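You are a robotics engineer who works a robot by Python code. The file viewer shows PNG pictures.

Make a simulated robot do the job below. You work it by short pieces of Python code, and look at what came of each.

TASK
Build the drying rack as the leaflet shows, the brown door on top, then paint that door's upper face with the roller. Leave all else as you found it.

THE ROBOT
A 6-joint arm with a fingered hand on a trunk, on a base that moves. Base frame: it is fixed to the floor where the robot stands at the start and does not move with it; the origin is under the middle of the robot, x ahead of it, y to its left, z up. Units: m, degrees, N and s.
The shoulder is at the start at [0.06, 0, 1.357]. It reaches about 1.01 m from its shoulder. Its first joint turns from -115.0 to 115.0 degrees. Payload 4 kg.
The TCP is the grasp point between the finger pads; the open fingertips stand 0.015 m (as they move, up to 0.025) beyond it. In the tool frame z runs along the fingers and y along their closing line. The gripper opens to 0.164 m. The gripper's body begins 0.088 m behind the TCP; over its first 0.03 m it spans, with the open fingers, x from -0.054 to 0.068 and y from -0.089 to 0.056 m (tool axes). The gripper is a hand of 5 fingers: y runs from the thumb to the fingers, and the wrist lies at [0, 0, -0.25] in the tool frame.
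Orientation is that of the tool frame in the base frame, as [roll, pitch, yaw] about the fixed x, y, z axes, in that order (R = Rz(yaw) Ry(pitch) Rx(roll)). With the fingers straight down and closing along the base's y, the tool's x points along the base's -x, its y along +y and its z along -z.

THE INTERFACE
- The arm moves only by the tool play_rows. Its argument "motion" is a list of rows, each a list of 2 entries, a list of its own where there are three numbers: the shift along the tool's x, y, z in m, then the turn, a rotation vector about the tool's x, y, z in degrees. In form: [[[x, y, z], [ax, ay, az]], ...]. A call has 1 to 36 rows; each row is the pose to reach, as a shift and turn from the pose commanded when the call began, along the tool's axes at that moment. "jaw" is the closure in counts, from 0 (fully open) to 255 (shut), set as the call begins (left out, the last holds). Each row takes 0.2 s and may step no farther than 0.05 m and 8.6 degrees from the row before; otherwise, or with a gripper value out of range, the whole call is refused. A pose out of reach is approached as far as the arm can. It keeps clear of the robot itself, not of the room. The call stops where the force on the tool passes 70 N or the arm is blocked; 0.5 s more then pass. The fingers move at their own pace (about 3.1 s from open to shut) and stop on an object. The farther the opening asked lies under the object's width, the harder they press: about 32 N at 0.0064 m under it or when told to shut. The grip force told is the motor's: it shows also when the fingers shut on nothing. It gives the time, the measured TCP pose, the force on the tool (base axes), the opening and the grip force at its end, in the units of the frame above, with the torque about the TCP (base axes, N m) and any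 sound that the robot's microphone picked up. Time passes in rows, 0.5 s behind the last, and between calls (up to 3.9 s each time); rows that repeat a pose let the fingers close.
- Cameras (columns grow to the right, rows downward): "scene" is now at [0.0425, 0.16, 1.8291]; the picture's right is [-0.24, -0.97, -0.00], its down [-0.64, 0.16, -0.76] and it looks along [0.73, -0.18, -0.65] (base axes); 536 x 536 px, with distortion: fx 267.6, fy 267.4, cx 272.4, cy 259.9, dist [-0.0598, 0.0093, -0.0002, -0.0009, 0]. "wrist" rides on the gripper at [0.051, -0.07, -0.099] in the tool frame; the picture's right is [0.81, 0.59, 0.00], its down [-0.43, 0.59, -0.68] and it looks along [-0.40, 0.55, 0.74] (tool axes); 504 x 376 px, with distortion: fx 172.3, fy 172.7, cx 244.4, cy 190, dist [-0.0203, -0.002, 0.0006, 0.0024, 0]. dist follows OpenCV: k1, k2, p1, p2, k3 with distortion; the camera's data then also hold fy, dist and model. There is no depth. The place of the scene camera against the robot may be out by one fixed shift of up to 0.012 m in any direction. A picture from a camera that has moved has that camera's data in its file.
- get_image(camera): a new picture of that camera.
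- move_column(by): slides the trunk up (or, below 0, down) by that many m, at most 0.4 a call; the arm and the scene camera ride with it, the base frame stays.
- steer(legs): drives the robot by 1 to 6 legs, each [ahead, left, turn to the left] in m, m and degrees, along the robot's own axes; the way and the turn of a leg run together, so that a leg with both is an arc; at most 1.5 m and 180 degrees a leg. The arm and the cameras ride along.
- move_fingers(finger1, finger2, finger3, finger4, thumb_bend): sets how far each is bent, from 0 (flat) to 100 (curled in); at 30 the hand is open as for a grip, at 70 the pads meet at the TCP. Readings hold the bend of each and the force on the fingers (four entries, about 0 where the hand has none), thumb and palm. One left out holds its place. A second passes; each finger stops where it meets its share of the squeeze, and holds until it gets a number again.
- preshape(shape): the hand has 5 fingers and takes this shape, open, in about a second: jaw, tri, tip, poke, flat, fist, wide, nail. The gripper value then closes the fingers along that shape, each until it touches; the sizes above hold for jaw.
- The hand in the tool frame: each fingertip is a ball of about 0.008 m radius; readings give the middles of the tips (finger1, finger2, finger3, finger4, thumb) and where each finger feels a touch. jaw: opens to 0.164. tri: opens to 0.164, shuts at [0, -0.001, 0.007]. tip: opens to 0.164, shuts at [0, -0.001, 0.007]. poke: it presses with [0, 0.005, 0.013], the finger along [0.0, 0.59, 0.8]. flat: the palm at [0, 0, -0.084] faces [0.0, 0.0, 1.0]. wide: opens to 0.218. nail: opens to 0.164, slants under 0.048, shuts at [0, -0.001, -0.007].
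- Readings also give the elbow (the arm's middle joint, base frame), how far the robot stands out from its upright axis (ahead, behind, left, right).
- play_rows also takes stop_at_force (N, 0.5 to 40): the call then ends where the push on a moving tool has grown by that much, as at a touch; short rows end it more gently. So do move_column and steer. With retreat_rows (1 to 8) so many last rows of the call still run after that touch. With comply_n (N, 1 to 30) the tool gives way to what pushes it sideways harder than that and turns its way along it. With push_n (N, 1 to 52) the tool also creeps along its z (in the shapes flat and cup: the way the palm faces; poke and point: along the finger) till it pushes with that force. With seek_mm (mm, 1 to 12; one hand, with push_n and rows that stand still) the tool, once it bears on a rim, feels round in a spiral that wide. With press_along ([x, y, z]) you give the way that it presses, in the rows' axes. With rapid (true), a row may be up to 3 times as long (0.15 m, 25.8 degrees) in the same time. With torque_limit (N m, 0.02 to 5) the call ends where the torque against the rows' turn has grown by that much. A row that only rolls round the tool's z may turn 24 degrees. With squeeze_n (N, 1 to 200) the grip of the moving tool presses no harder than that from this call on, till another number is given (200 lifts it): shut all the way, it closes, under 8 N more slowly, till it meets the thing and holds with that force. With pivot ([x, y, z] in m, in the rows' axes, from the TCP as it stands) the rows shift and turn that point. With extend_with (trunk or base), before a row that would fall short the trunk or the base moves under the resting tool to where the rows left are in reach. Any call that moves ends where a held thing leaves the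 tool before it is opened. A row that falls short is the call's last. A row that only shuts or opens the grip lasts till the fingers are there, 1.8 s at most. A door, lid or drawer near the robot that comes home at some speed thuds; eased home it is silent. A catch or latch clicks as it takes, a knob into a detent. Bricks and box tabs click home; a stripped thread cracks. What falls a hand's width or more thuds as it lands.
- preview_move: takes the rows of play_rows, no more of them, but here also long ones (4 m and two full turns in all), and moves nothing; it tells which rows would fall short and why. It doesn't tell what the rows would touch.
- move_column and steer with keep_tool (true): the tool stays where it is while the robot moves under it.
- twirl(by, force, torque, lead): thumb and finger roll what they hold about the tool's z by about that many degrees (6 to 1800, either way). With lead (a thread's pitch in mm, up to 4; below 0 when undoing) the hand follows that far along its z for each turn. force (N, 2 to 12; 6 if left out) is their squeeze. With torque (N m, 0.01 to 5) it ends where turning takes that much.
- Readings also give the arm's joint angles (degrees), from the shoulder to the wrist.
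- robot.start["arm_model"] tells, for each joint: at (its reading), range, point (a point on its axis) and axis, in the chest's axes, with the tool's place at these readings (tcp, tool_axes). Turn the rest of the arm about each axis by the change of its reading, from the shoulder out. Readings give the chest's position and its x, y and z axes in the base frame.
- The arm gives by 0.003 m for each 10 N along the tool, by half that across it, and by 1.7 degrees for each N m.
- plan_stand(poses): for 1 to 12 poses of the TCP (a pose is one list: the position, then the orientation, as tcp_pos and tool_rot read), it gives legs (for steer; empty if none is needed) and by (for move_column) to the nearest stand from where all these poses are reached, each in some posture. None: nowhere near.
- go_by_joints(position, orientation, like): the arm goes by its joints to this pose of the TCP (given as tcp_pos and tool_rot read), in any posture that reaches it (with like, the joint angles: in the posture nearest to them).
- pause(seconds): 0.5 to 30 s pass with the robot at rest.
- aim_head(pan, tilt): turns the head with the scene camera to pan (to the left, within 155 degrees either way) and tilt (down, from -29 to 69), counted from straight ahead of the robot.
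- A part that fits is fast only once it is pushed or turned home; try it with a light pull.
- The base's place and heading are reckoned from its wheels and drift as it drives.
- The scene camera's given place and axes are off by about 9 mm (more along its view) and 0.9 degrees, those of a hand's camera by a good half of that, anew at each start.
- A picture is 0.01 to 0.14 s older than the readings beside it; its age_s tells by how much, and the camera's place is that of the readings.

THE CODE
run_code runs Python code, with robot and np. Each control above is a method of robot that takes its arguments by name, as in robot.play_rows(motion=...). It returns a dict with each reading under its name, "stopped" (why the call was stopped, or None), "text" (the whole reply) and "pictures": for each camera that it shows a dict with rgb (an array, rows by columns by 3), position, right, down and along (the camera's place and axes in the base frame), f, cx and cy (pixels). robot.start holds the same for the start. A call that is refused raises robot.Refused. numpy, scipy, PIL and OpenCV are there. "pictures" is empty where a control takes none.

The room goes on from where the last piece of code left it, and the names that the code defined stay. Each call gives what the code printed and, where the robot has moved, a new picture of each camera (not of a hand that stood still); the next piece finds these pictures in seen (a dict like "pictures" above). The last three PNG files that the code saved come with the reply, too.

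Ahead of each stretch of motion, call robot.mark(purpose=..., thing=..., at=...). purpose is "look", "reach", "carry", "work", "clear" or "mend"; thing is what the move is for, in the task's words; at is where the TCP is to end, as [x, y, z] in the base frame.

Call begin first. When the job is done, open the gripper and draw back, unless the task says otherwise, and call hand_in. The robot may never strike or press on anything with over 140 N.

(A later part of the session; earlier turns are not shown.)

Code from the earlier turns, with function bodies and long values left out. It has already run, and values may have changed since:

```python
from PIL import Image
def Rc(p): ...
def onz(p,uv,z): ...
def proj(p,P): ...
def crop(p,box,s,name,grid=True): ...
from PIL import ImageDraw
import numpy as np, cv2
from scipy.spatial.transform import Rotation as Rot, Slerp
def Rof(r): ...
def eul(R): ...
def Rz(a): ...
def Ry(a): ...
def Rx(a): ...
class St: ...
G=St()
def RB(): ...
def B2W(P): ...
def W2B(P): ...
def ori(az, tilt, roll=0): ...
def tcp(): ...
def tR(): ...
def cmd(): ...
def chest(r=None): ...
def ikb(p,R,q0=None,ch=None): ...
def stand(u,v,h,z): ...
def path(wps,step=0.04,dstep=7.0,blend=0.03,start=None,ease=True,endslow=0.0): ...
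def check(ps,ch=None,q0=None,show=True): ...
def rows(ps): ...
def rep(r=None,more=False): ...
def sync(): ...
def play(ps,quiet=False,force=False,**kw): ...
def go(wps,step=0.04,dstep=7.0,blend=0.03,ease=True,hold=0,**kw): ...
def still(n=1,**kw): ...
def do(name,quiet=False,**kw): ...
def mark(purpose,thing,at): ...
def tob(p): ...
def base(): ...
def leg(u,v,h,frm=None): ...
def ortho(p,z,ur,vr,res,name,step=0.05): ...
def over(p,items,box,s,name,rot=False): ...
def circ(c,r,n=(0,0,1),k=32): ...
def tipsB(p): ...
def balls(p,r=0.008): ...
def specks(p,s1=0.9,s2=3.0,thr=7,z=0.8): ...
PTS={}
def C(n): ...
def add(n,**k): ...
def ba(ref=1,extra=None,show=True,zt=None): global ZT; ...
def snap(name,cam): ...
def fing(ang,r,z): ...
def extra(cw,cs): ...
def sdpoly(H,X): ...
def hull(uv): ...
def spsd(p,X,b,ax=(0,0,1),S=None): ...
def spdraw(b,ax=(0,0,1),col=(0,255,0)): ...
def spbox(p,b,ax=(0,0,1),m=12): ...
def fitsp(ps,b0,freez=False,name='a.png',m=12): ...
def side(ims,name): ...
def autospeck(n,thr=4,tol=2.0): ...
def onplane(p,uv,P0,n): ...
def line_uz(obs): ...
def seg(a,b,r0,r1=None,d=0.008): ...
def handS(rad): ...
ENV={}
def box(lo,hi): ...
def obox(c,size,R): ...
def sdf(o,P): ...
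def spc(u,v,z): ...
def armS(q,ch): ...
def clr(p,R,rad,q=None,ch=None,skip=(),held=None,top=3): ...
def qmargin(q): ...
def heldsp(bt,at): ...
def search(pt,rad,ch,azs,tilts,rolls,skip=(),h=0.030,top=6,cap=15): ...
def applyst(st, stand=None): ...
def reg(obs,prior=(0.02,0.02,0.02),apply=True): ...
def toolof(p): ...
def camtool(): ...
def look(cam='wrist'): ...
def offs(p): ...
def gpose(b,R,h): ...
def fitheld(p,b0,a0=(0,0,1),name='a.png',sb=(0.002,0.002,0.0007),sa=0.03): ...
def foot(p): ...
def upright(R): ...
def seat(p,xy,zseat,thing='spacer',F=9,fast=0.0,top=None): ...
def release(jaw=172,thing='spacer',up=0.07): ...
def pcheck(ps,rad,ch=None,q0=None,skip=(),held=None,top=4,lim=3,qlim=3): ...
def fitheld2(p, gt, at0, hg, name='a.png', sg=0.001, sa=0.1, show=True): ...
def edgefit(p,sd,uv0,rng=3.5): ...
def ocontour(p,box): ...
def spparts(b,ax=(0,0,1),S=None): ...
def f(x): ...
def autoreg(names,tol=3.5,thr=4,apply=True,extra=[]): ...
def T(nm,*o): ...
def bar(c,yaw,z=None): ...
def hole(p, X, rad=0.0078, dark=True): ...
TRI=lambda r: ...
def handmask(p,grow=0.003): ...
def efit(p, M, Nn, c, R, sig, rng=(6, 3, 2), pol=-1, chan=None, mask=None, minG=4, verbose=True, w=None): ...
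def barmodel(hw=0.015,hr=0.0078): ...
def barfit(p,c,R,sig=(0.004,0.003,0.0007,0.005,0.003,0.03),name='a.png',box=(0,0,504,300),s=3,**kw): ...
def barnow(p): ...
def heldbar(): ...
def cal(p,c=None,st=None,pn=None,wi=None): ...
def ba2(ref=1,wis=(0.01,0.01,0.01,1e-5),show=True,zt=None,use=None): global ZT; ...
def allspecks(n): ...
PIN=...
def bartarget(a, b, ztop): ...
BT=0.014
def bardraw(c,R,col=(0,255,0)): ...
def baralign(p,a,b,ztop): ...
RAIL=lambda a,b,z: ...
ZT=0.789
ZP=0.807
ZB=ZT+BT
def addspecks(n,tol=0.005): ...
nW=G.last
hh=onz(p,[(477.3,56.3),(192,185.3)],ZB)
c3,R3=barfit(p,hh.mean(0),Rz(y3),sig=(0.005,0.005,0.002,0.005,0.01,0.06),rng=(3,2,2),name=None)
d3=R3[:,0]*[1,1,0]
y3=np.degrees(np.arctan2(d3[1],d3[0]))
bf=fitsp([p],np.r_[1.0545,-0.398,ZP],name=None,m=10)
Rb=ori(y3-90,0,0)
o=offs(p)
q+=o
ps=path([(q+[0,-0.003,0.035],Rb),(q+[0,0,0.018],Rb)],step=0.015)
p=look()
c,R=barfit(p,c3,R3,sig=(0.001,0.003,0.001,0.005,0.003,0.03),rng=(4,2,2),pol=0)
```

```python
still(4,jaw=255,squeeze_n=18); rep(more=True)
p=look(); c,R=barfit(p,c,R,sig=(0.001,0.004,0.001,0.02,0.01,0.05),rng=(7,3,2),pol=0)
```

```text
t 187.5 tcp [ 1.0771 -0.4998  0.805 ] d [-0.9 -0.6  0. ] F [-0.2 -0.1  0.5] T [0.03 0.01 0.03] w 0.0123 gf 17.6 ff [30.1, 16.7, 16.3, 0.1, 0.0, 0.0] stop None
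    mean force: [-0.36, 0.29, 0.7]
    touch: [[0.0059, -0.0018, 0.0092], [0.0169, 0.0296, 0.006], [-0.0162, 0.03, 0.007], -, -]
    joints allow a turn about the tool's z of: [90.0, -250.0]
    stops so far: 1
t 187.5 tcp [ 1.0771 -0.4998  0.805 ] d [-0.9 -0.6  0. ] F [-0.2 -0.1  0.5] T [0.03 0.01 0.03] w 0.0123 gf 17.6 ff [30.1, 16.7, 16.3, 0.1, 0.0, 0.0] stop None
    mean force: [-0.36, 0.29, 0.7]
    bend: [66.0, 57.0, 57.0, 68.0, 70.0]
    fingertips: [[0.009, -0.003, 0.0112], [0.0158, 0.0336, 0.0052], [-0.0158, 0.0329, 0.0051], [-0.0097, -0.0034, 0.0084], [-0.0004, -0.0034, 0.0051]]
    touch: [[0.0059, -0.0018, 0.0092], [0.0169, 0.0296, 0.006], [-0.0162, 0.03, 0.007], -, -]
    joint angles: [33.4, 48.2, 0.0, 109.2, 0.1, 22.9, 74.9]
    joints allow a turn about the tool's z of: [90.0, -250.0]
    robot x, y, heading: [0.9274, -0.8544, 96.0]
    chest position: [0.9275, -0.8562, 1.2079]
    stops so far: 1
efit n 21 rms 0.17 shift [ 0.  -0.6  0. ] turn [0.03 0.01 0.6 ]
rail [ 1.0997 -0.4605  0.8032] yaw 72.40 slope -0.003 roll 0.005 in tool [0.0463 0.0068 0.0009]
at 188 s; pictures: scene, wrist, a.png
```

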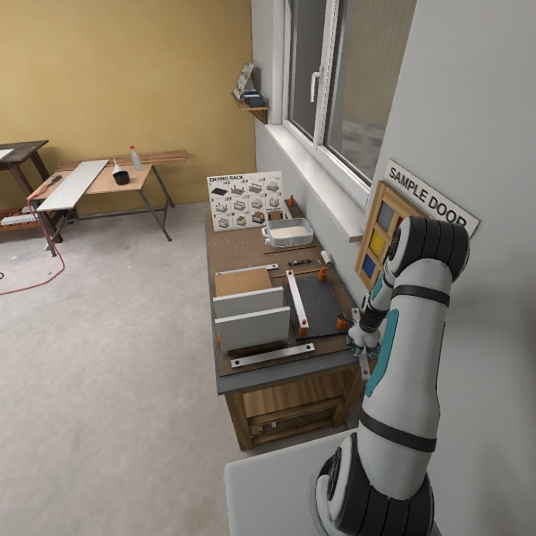

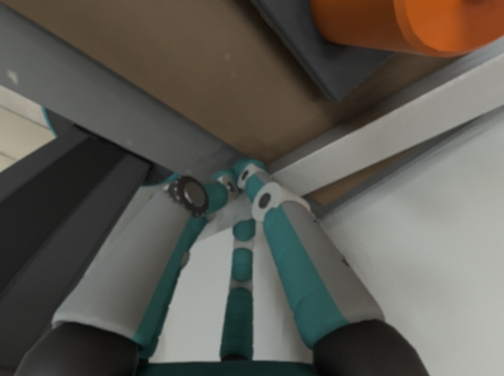

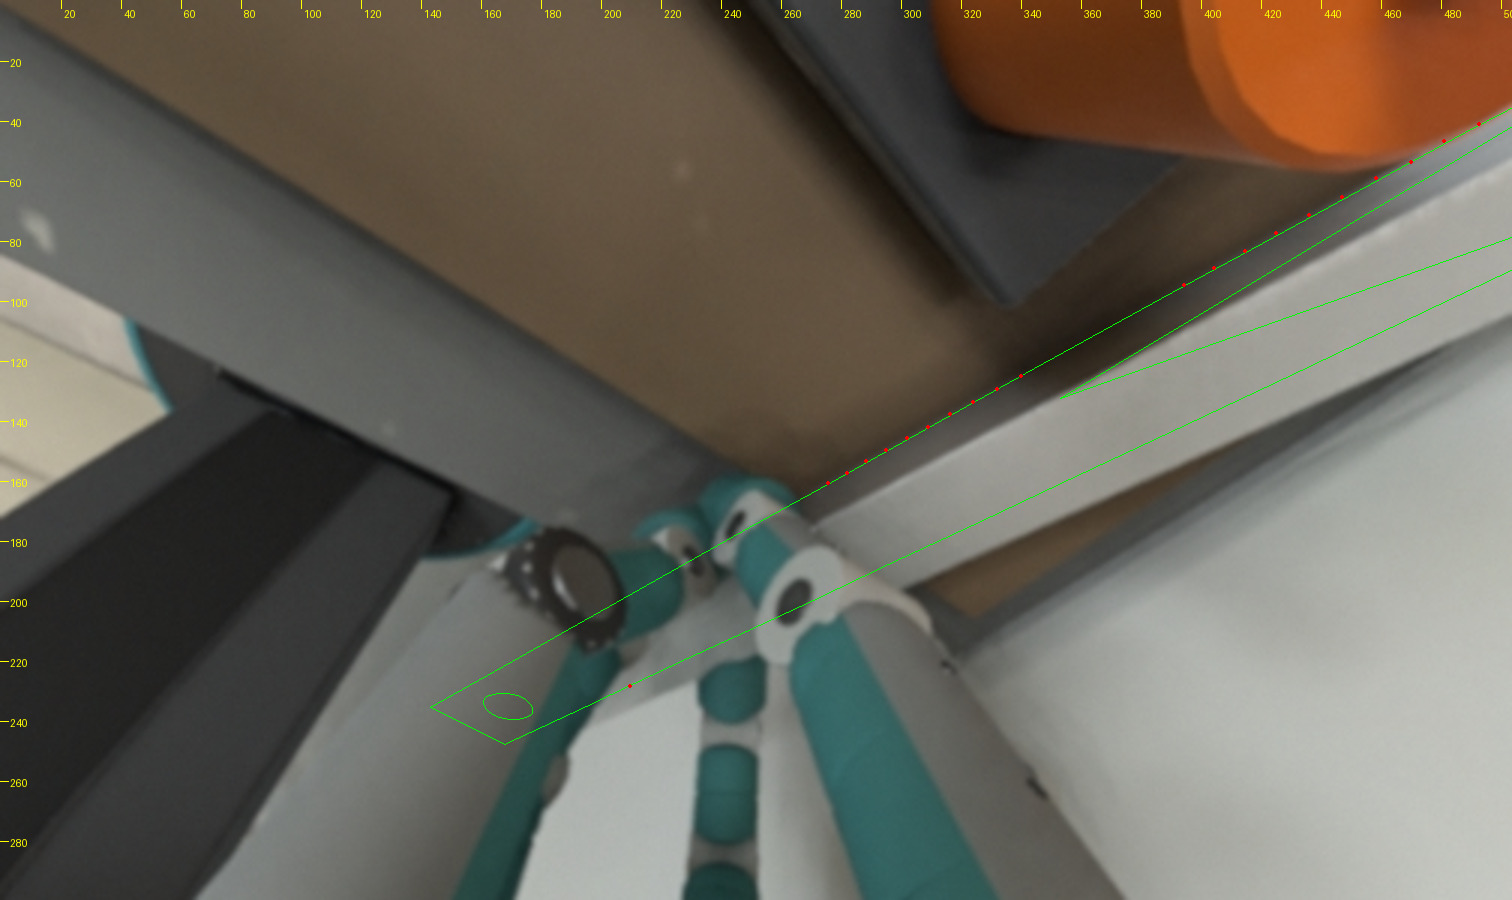

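```python
lib=r'''
def barmodel(hw=0.0143,hr=0.0075,side=0):
    k=np.linspace(-.147,.147,70); M=[np.c_[k,k*0+s*hw,k*0] for s in(-1,1)]; N=[np.tile([0,s,0.],(70,1)) for s in(-1,1)]
    if side: M.append(np.c_[k,k*0+side*hw,k*0-BT]); N.append(np.tile([0,side,0.],(70,1)))
    k=np.linspace(-.012,.012,8); t=np.linspace(0,2*np.pi,24,endpoint=False); e=np.c_[np.cos(t),np.sin(t),t*0]
    for s in(-1,1):
        M+=[np.c_[k*0+s*.15,k,k*0],e*hr+[s*.13,0,0]]; N+=[np.tile([s,0,0.],(8,1)),-e]
    return np.concatenate(M),np.concatenate(N)
def barfit(p,c,R,sig=(0.004,0.003,0.0007,0.005,0.003,0.03),name='a.png',box=(0,0,504,300),s=3,side=False,**kw):
    sd=int(np.sign((p['position']-c)@R[:,1])) if side else 0
    M,N=barmodel(side=sd); c,R=efit(p,M,N,np.array(c,float),R,sig,mask=handmask(p) if p['cam']=='wrist' else None,**kw)
    tp,Rt=toolof(p); G.barc=Rt.T@(c-tp); G.barR=Rt.T@R
    print('rail',c.round(4),'yaw %.2f'%np.degrees(np.arctan2(R[1,0],R[0,0])),'slope %.3f'%R[2,0],'roll %.3f'%R[2,1],'in tool',G.barc.round(4))
    if name:
        im=over(p,[(P[np.hypot(*((P-p['position'])@Rc(p))[:,:2].T)<2.2*((P-p['position'])@Rc(p))[:,2]],col) for P,col in bardraw(c,R) if (np.hypot(*((P-p['position'])@Rc(p))[:,:2].T)<2.2*((P-p['position'])@Rc(p))[:,2]).sum()>1],box,s,None); d=ImageDraw.Draw(im)
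        for e in (efit.E-box[:2]+.5)*s: d.ellipse([e[0]-1.5,e[1]-1.5,e[0]+1.5,e[1]+1.5],fill=(255,0,0))
        im.save(name)
    return c,R
'''
exec(lib); open('lib7.py','a').write(lib)
e=onz(p,[(272,175),(500,56),(302,195),(500,105),(200,239)],ZB); tp,Rt=toolof(p); print((e-tp)@Rt)
ci=tp+Rt@[0.046,0.0165,0.002]
c,R=barfit(p,ci,Rb@np.diag([1,-1,-1.]),sig=(0.0005,0.004,0.002,0.1,0.02,0.05),rng=(4,3,2),pol=0,side=True,minG=2.5)
```

```text
[[ 0.0283  0.0014  0.0012]
 [ 0.142   0.0014  0.0006]
 [ 0.0372  0.0304  0.0012]
 [ 0.1466  0.0294  0.0005]
 [-0.0658  0.0293  0.0018]]
efit n 80 rms 0.29 shift [-0.  -0.6 -1. ] turn [-4.28  0.38  0.31]
rail [ 1.1094 -0.4639  0.8011] yaw 72.21 slope -0.007 roll -0.075 in tool [0.046  0.0171 0.003 ]
at 188 s; pictures: a.png
```

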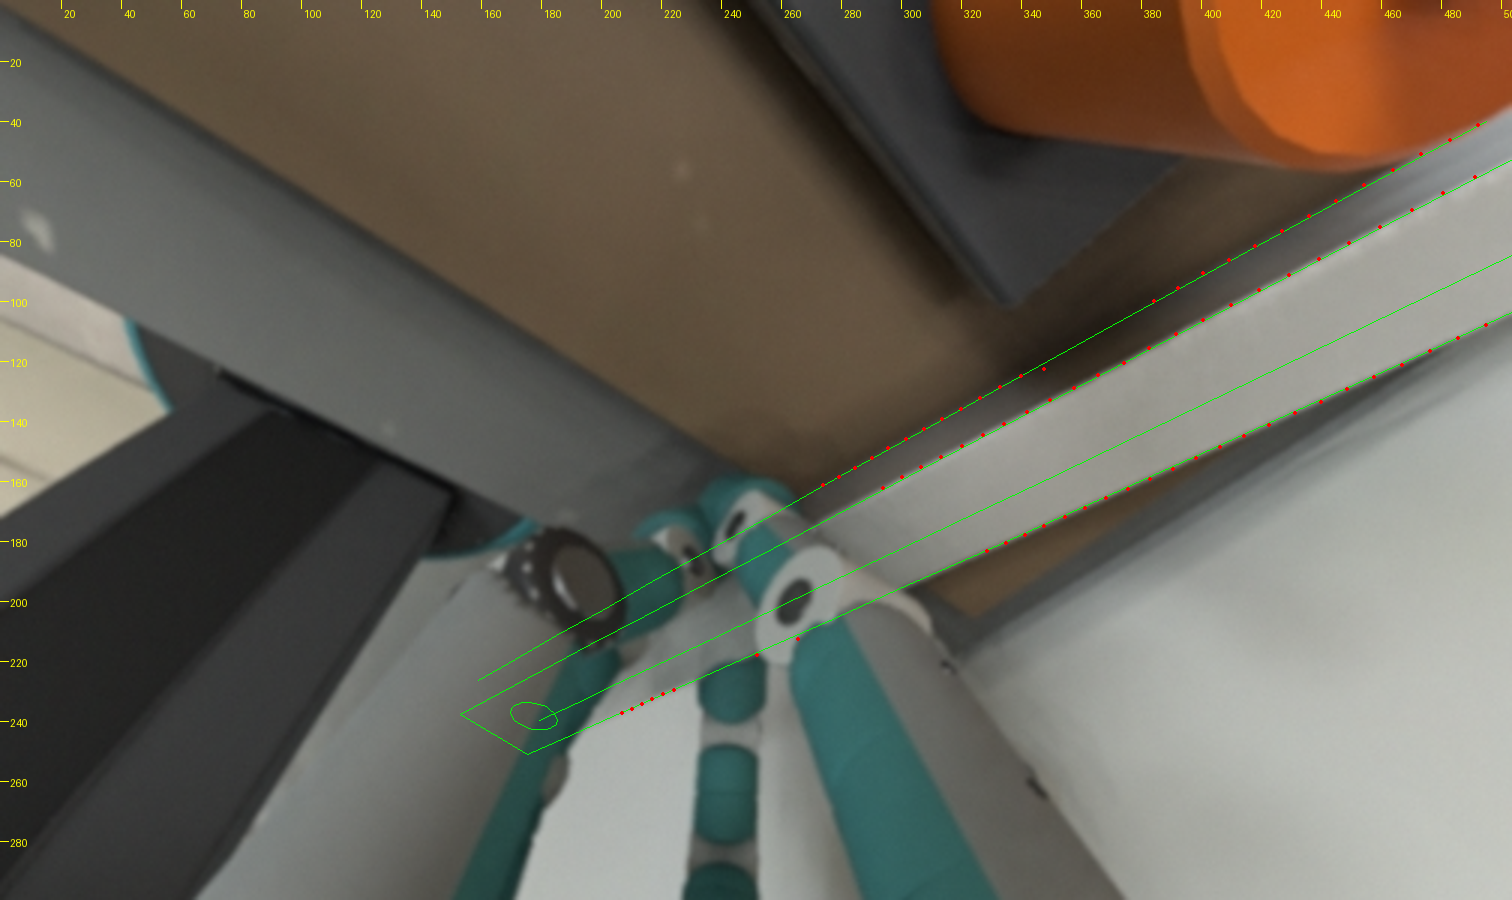

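```python
c,R=barfit(p,ci,Rb@np.diag([1,-1,-1.]),sig=(0.0005,0.004,0.001,0.005,0.004,0.05),rng=(4,2,2),pol=0,minG=2.5,name=None)
PIN['FR']=np.array([1.054,-0.3966]); PIN['FL']=PIN['FR']+[0.0181,0.2594]
def bartarget(a,b,ztop,ref=None):
    d=np.r_[PIN[a]-PIN[b],0]; d/=np.linalg.norm(d); d*=np.sign(G.barR[0,0]); Rw=np.c_[d,np.cross([0,0,1],d),[0,0,1]]
    R=Rw@G.barR.T; return np.r_[(PIN[a]+PIN[b])/2,ztop]-R@G.barc,R
hov,Rh=bartarget('FL','FR',ZP+0.073+BT+0.012); c0,R0=cmd(); print(hov,Rh.round(2)); ENV.pop('b3')
ps=path([(c0+[0.003,0,0.035],Rz(4)@R0),(c0+[0.006,0,0.10],Rz(11)@R0),(hov+[0.008,-0.06,0.02],Rh),(hov,Rh)],step=0.028,dstep=6,blend=0.015)
pcheck(ps,(0.012,0.036,0.036,0.012,0.008),held=heldbar(),skip=('table',),lim=2)
mark('carry','rail',hov); play(ps,)
p=look(); nW=G.last; c,R=barnow(p); c,R=barfit(p,c,R,sig=(0.0005,0.002,0.001,0.03,0.02,0.02),rng=(5,2,2),pol=0,minG=2.5)
pS=look('scene'); over(pS,bardraw(c,R)[:2]+bardraw(c,R)[4:]+[x for k in ('FL','FR') for x in spdraw(np.r_[PIN[k],ZP],col=(0,0,255))],(305,245,375,335),13,'b.png')
```

```text
efit n 51 rms 0.20 shift [-0.   3.6  3.7] turn [-0.1   0.01  0.62]
rail [ 1.1054 -0.4626  0.8058] yaw 72.53 slope -0.000 roll -0.002 in tool [ 0.046   0.0129 -0.0017]
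[ 1.0468 -0.3119  0.9046] [[ 0.07  1.   -0.  ]
 [ 1.   -0.07 -0.01]
 [-0.01 -0.   -1.  ]]
n 13 maxerr 0.0 qmin [22. 36.  0. 78. -0. 23. 65.] qmax [ 34.  53.   0. 112.   0.  50.  75.] end [22. 53.  0. 78.  0. 50. 73.] dq 6
  clear [(11.1, 'board', 'prox1', 3), (12.6, 'FL1', 'held', 12), (13.2, 'FR1', 'held', 12), (21.2, 'plate', 'held', 0)]
t 190.5 tcp [ 1.0444 -0.3109  0.9031] d [-2.4  0.9 -1.5] F [ 0.5 -0.8 -0.9] T [-0.02 -0.02  0.01] w 0.0122 gf 18.0 ff [32.7, 22.2, 20.4, 0.1, 47.1, 0.0] stop None
    touch: [[0.0068, -0.001, 0.0103], [0.0177, 0.0297, 0.0074], [-0.0168, 0.0299, 0.0056], -, [-0.0003, -0.003, 0.0069]]
    joints allow a turn about the tool's z of: [100.0, -240.0]
    stops so far: 1
efit n 46 rms 0.31 shift [-0.   0.1 -0.2] turn [ 0.73  0.68 -0.77]
rail [ 1.0611 -0.2683  0.9041] yaw 85.40 slope -0.017 roll 0.011 in tool [ 0.046   0.0128 -0.0016]
at 191 s; pictures: scene, wrist, a.png, b.png
```

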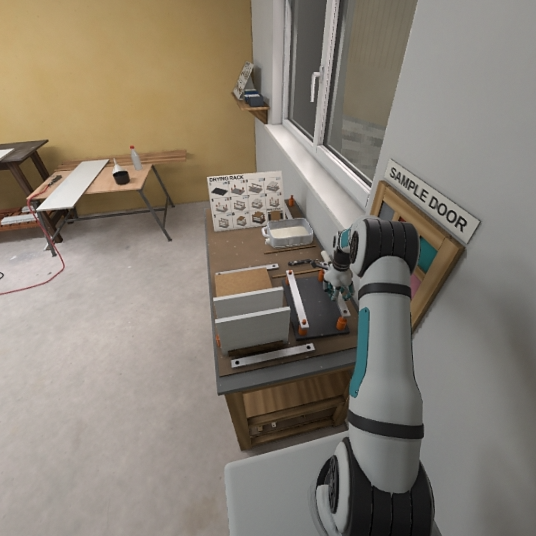

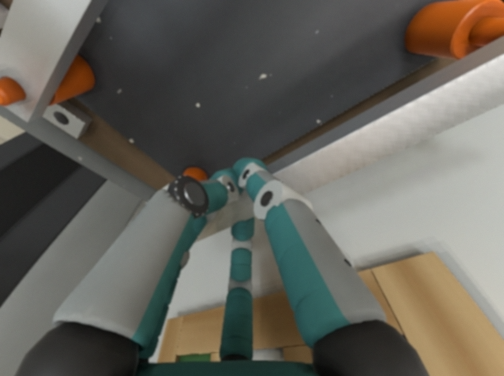

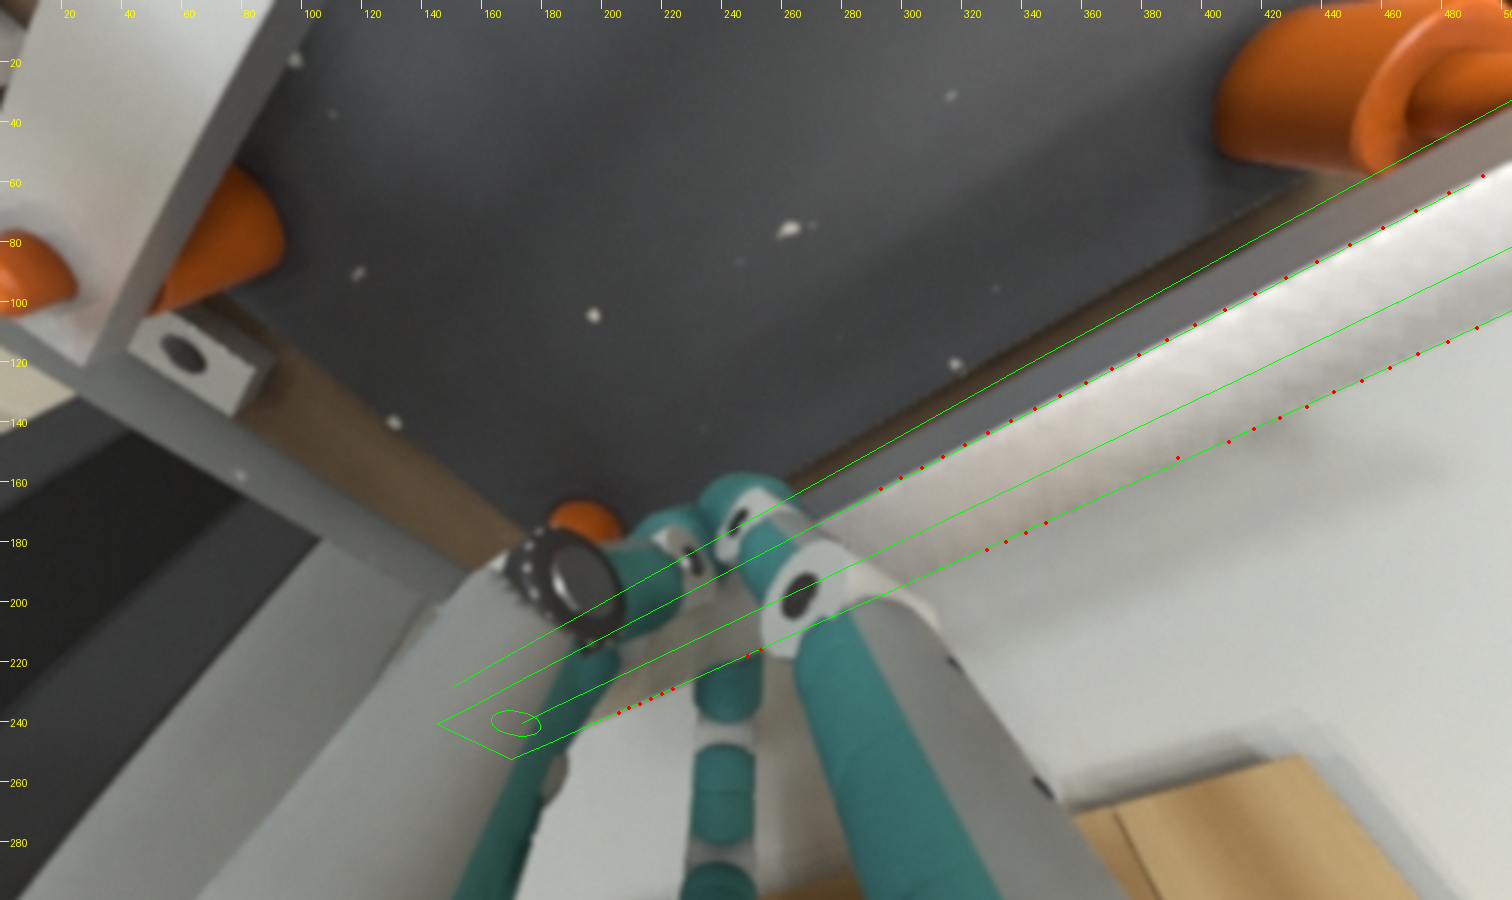

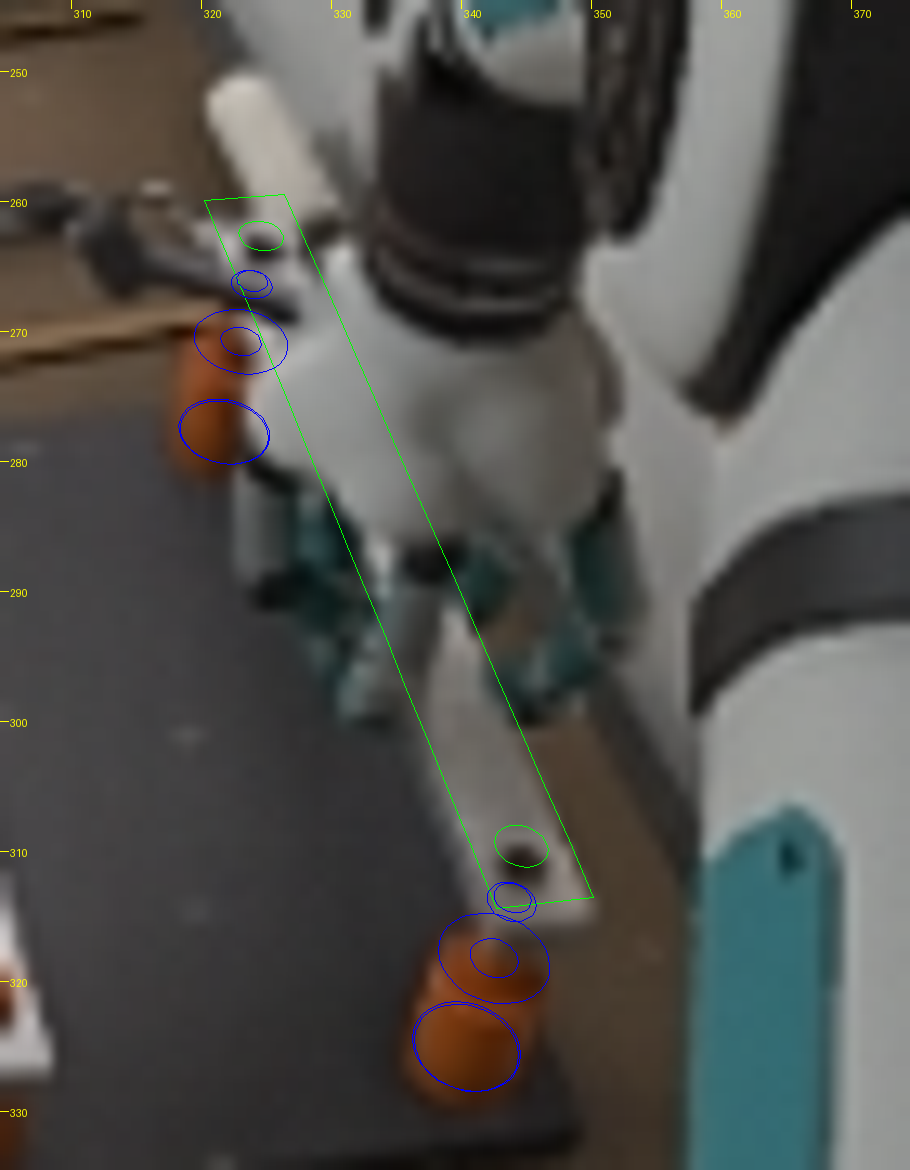

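```python
print(addspecks(nW,0.008))
bFL=fitsp([p],np.r_[PIN['FL'],ZP],name=None,m=10); bFR=fitsp([p],np.r_[PIN['FR'],ZP],name=None,m=6); bNR=fitsp([p],np.r_[0.904,-0.387,ZP],name=None,m=6)
tp,Rt=toolof(p); ci=tp+Rt@[0.046,0.0157,0.0015]
c,R=barfit(p,ci,R,sig=(0.0005,0.0005,0.002,0.08,0.005,0.02),rng=(4,2,2),pol=0,minG=2.5,side=True,name=None)
print('holes',c+R[:,0]*0.13,c-R[:,0]*0.13)
sF=[fitsp([pS],np.r_[PIN[k],ZP],name=None,m=4) for k in('FL','FR')]
print('scene holes',onz(pS,(324.3,263.6),(c+R[:,0]*0.13)[2]),onz(pS,(344.2,310.8),(c-R[:,0]*0.13)[2]))
for k in('q1','q2','q3'): print(k,proj(pS,PTS[k]))
print(specks(pS,thr=3)[:,:2].round(1).tolist())
```

```text
[]
spacer [ 1.0707 -0.1393  0.807 ] rms 0.45 n 149
spacer [ 1.054  -0.3986  0.807 ] rms 0.36 n 40
spacer [ 0.9039 -0.3884  0.807 ] rms 0.42 n 152
efit n 74 rms 0.41 shift [-0.  -0.9 -1.2] turn [-3.27  0.13 -0.12]
rail [ 1.0649 -0.2686  0.8999] yaw 85.28 slope -0.019 roll -0.046 in tool [0.046  0.0166 0.0027]
holes [ 1.0755 -0.1391  0.8975] [ 1.0542 -0.3981  0.9024]
spacer [ 1.0668 -0.1402  0.807 ] rms 1.08 n 37
spacer [ 1.0494 -0.4024  0.807 ] rms 0.53 n 49
scene holes [[ 1.0704 -0.1397  0.8975]] [[ 1.049  -0.4     0.9024]]
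q1 [[319.7871 300.5434]]
q2 [[305.0575 299.0078]]
q3 [[320.2392 313.68  ]]
[[227.0, 241.0], [242.0, 242.0], [214.8, 242.6], [234.4, 246.0], [214.0, 252.7], [236.4, 253.7], [256.2, 260.0], [306.4, 279.0], [318.9, 301.1], [317.6, 312.9], [218.0, 334.4], [221.3, 344.9]]
at 191 s; pictures: none, as the robot has not moved
```

```python
import inspect
print(list(ENV.keys()))
print(PIN)
PIN['FL']=np.array([1.0715,-0.1393]); PIN['FR']=np.array([1.0537,-0.3986])
t1,R1=baralign(p,'FL','FR',ZP+0.073+BT+0.004)
print(t1-cmd()[0],np.degrees(Rot.from_matrix(R1@cmd()[1].T).as_rotvec()))
Image.fromarray(p['rgb']).resize((1008,752)).save('a.png')
Image.fromarray(pS['rgb']).resize((1072,1072)).save('b.png')
```

```text
['table', 'wall', 'sill', 'board', 'leaflet', 'tray', 'plate', 'brown', 'door1', 'door2', 'b1', 'b4', 'b5', 'b6', 'roller', 'B', 'C', 'D', 'E', 'F', 'FL1', 'L', 'NR1', 'FR1', 'NL1', 'stripL', 'stripR', 'sleeve', 'tray2', 'railN1', 'stand1', 'stand2', 'G', 'H']
{'NL': array([ 0.9214, -0.1316]), 'FL': array([ 1.0721, -0.1372]), 'FR': array([ 1.054 , -0.3966]), 'NR': array([ 0.9033, -0.3912])}
[-0.0015 -0.0007 -0.002 ] [1.2777 2.5749 0.7689]
at 191 s; pictures: a.png, b.png
```

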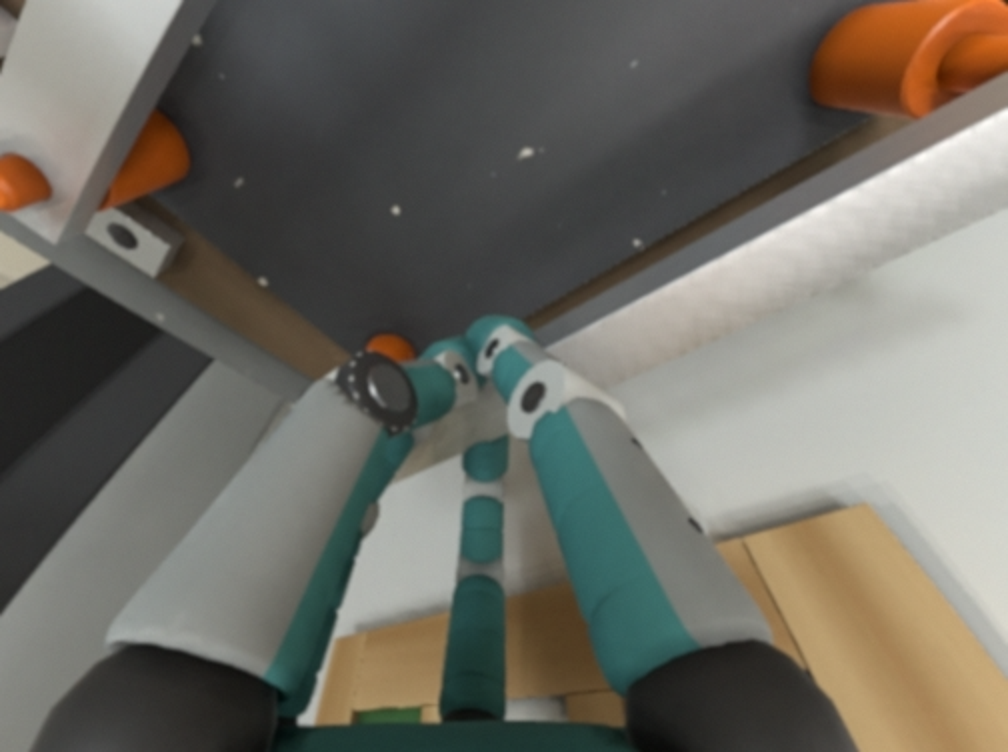

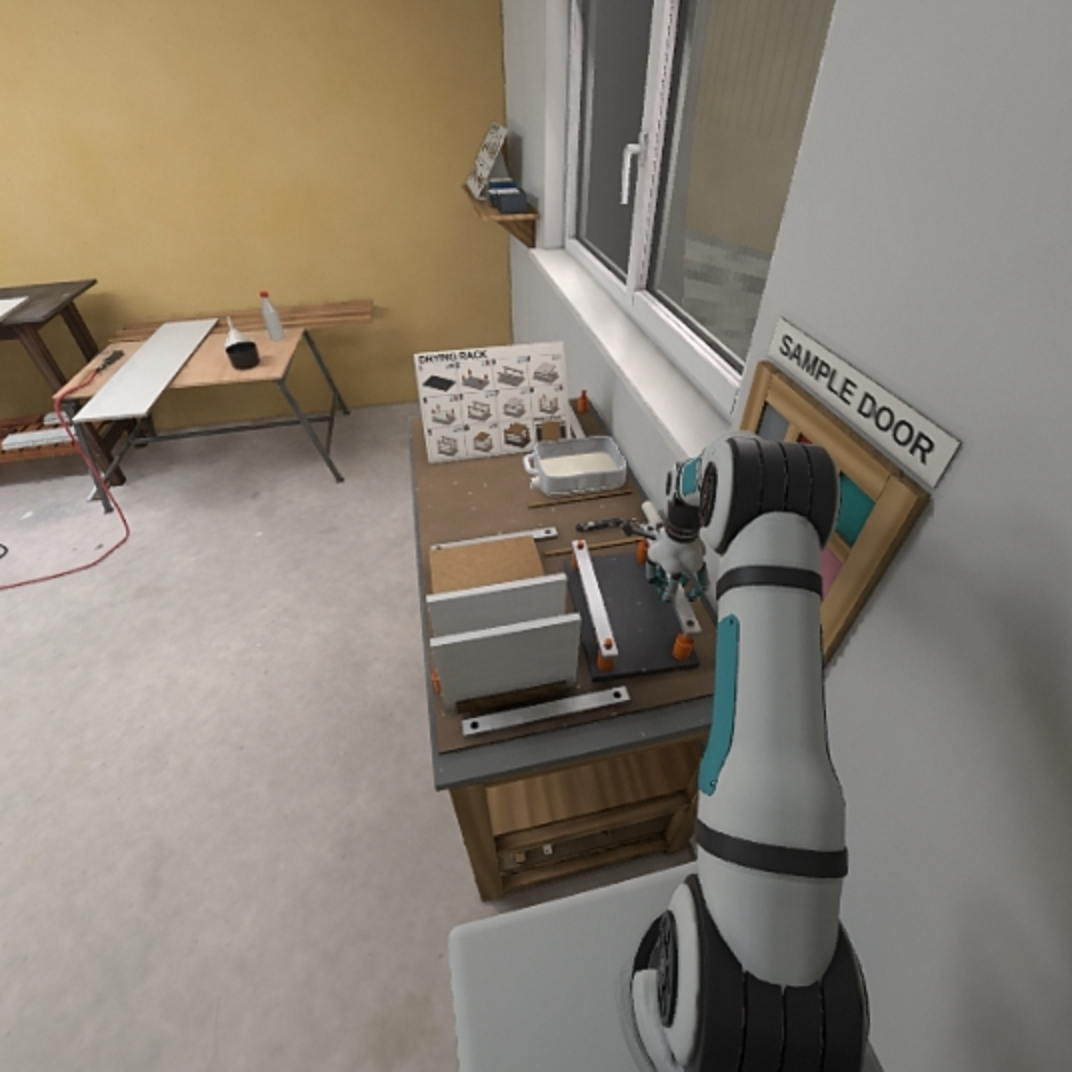

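```python
mark('work','rail',t1+[0,0,-0.033])
go([(t1,R1)],step=0.005)
r=go([(t1+[0,0,-0.040],R1)],step=0.003,ease=False,stop_at_force=3.5)
p=look(); nW=G.last; pS=look('scene')
c,R=barnow(p); print(c, 'target top',ZP+0.0585)
c,R=barfit(p,c,R,sig=(0.002,0.003,0.002,0.05,0.03,0.03),side=True)
crop(pS,(270,240,380,360),8,'b.png')
```

```text
t 191.2 tcp [ 1.043  -0.312   0.9021] d [-2.3  0.5 -0.4] F [ 0.2 -0.5 -1.9] T [-0.05 -0.01 -0.02] w 0.0121 gf 17.7 ff [32.4, 22.1, 20.3, 0.0, 46.8, 0.1] stop None
    touch: [[0.0069, -0.0012, 0.0093], [0.0177, 0.0305, 0.0069], [-0.0171, 0.029, 0.0052], -, [0.0002, -0.0021, 0.0072]]
    joints allow a turn about the tool's z of: [100.0, -240.0]
    stops so far: 1
t 192.7 tcp [ 1.0443 -0.3127  0.8925] d [-1.  -0.2 30. ] F [0.9 0.8 1. ] T [-0.21  0.01  0.02] w 0.0121 gf 18.0 ff [33.0, 22.7, 22.2, 0.0, 47.8, 0.0] stop stopped in row 5: the force on the tool changed by as much as was asked; the commanded pose now lies on the row's line, as far along as the tool got
    touch: [[0.0071, 0.0001, 0.0098], [0.0179, 0.0301, 0.0082], [-0.017, 0.0297, 0.0053], -, [-0.0004, -0.0025, 0.0073]]
    joints allow a turn about the tool's z of: [100.0, -240.0]
    stops so far: 1
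    stopped in row 5: the force on the tool changed by as much as was asked; the commanded pose now lies on the row's line, as far along as the tool got
[ 1.0634 -0.2698  0.8885] target top 0.8655
efit n 71 rms 0.19 shift [-0.  -1.4 -2.6] turn [0.33 1.74 0.03]
rail [ 1.0647 -0.2699  0.8859] yaw 86.30 slope -0.031 roll 0.006 in tool [0.0459 0.0181 0.0052]
at 193 s; pictures: scene, wrist, a.png, b.png
```

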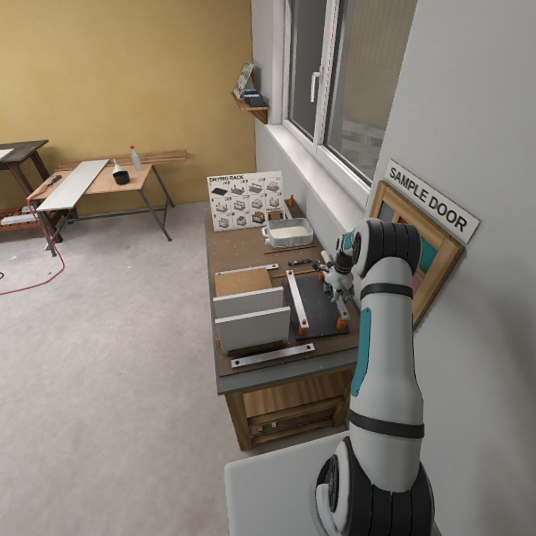

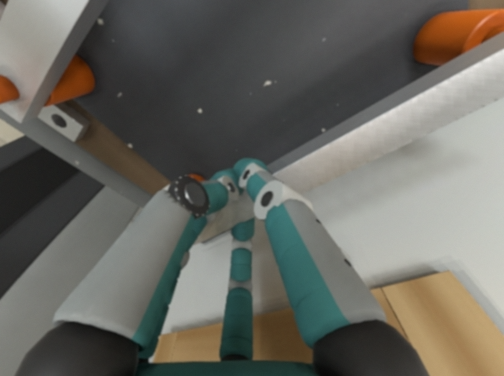

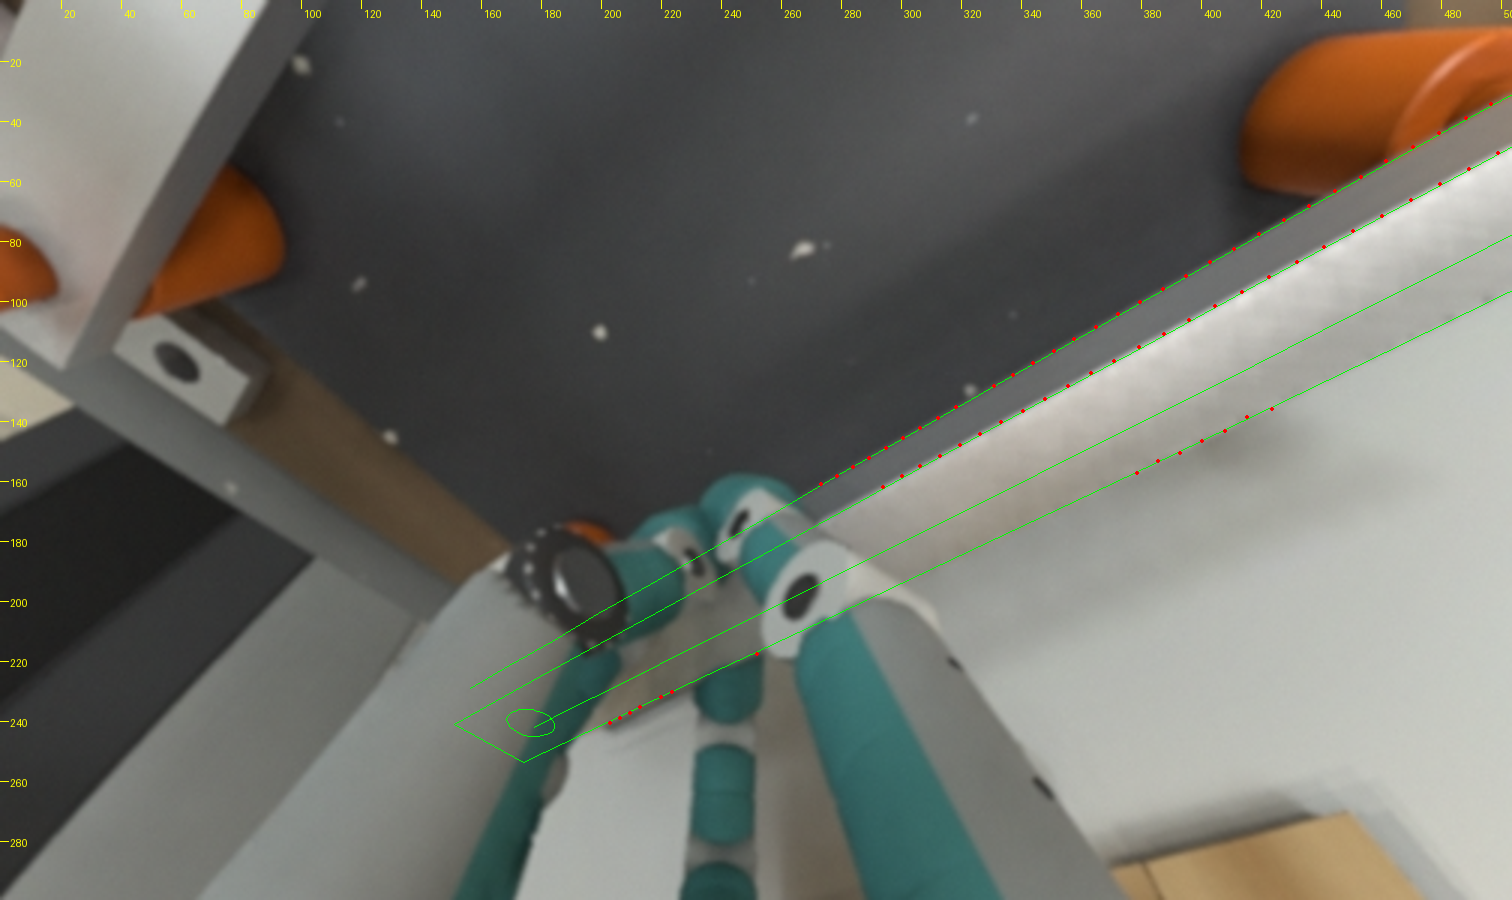

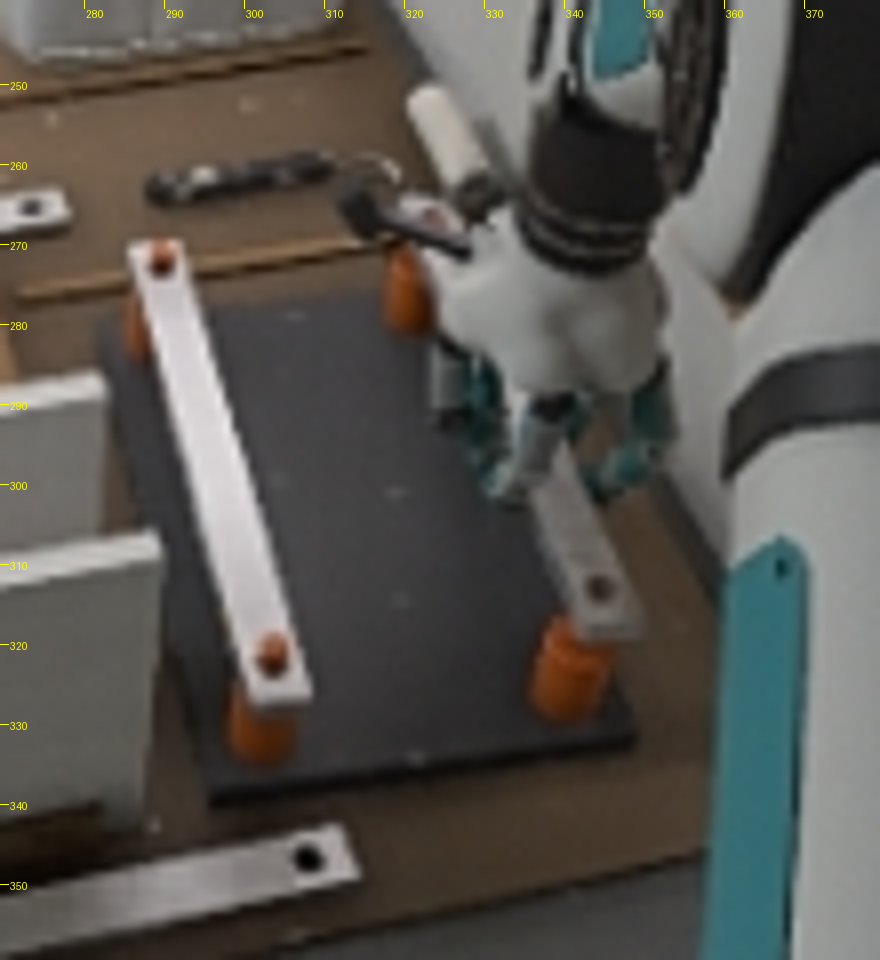

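```python
t,Rr=cmd()
r=go([(t+[0.0003,0.001,-0.003],Rr),(t+[0.0003,0.001,-0.026],Rr)],step=0.003,blend=0.001,ease=False,stop_at_force=6)
p=look(); nW=G.last; pS=look('scene')
c,R=barnow(p); print(c, 'target top',ZP+0.0585)
c,R=barfit(p,c,R,sig=(0.002,0.003,0.002,0.05,0.03,0.03),side=True,name=None)
crop(pS,(270,240,380,360),8,'b.png')
```

```text
t 194.9 tcp [ 1.0448 -0.3119  0.8691] d [ 0.2 -0.1  2.6] F [-1.1  0.6  1.8] T [ 0.02 -0.09  0.06] w 0.0122 gf 18.1 ff [35.1, 22.8, 21.7, 0.0, 47.6, 0.0] stop None
    touch: [[0.007, 0.0004, 0.0104], [0.0168, 0.03, 0.0065], [-0.0164, 0.0296, 0.006], -, [-0.0001, -0.0022, 0.0067]]
    joints allow a turn about the tool's z of: [100.0, -240.0]
    stops so far: 1
[ 1.0674 -0.2665  0.8636] target top 0.8655
efit n 87 rms 0.19 shift [-0.   0.5  2.2] turn [-0.42 -1.01 -0.35]
rail [ 1.067  -0.2664  0.8658] yaw 86.03 slope -0.006 roll -0.004 in tool [0.046  0.0175 0.0031]
at 195 s; pictures: scene, wrist, b.png
```

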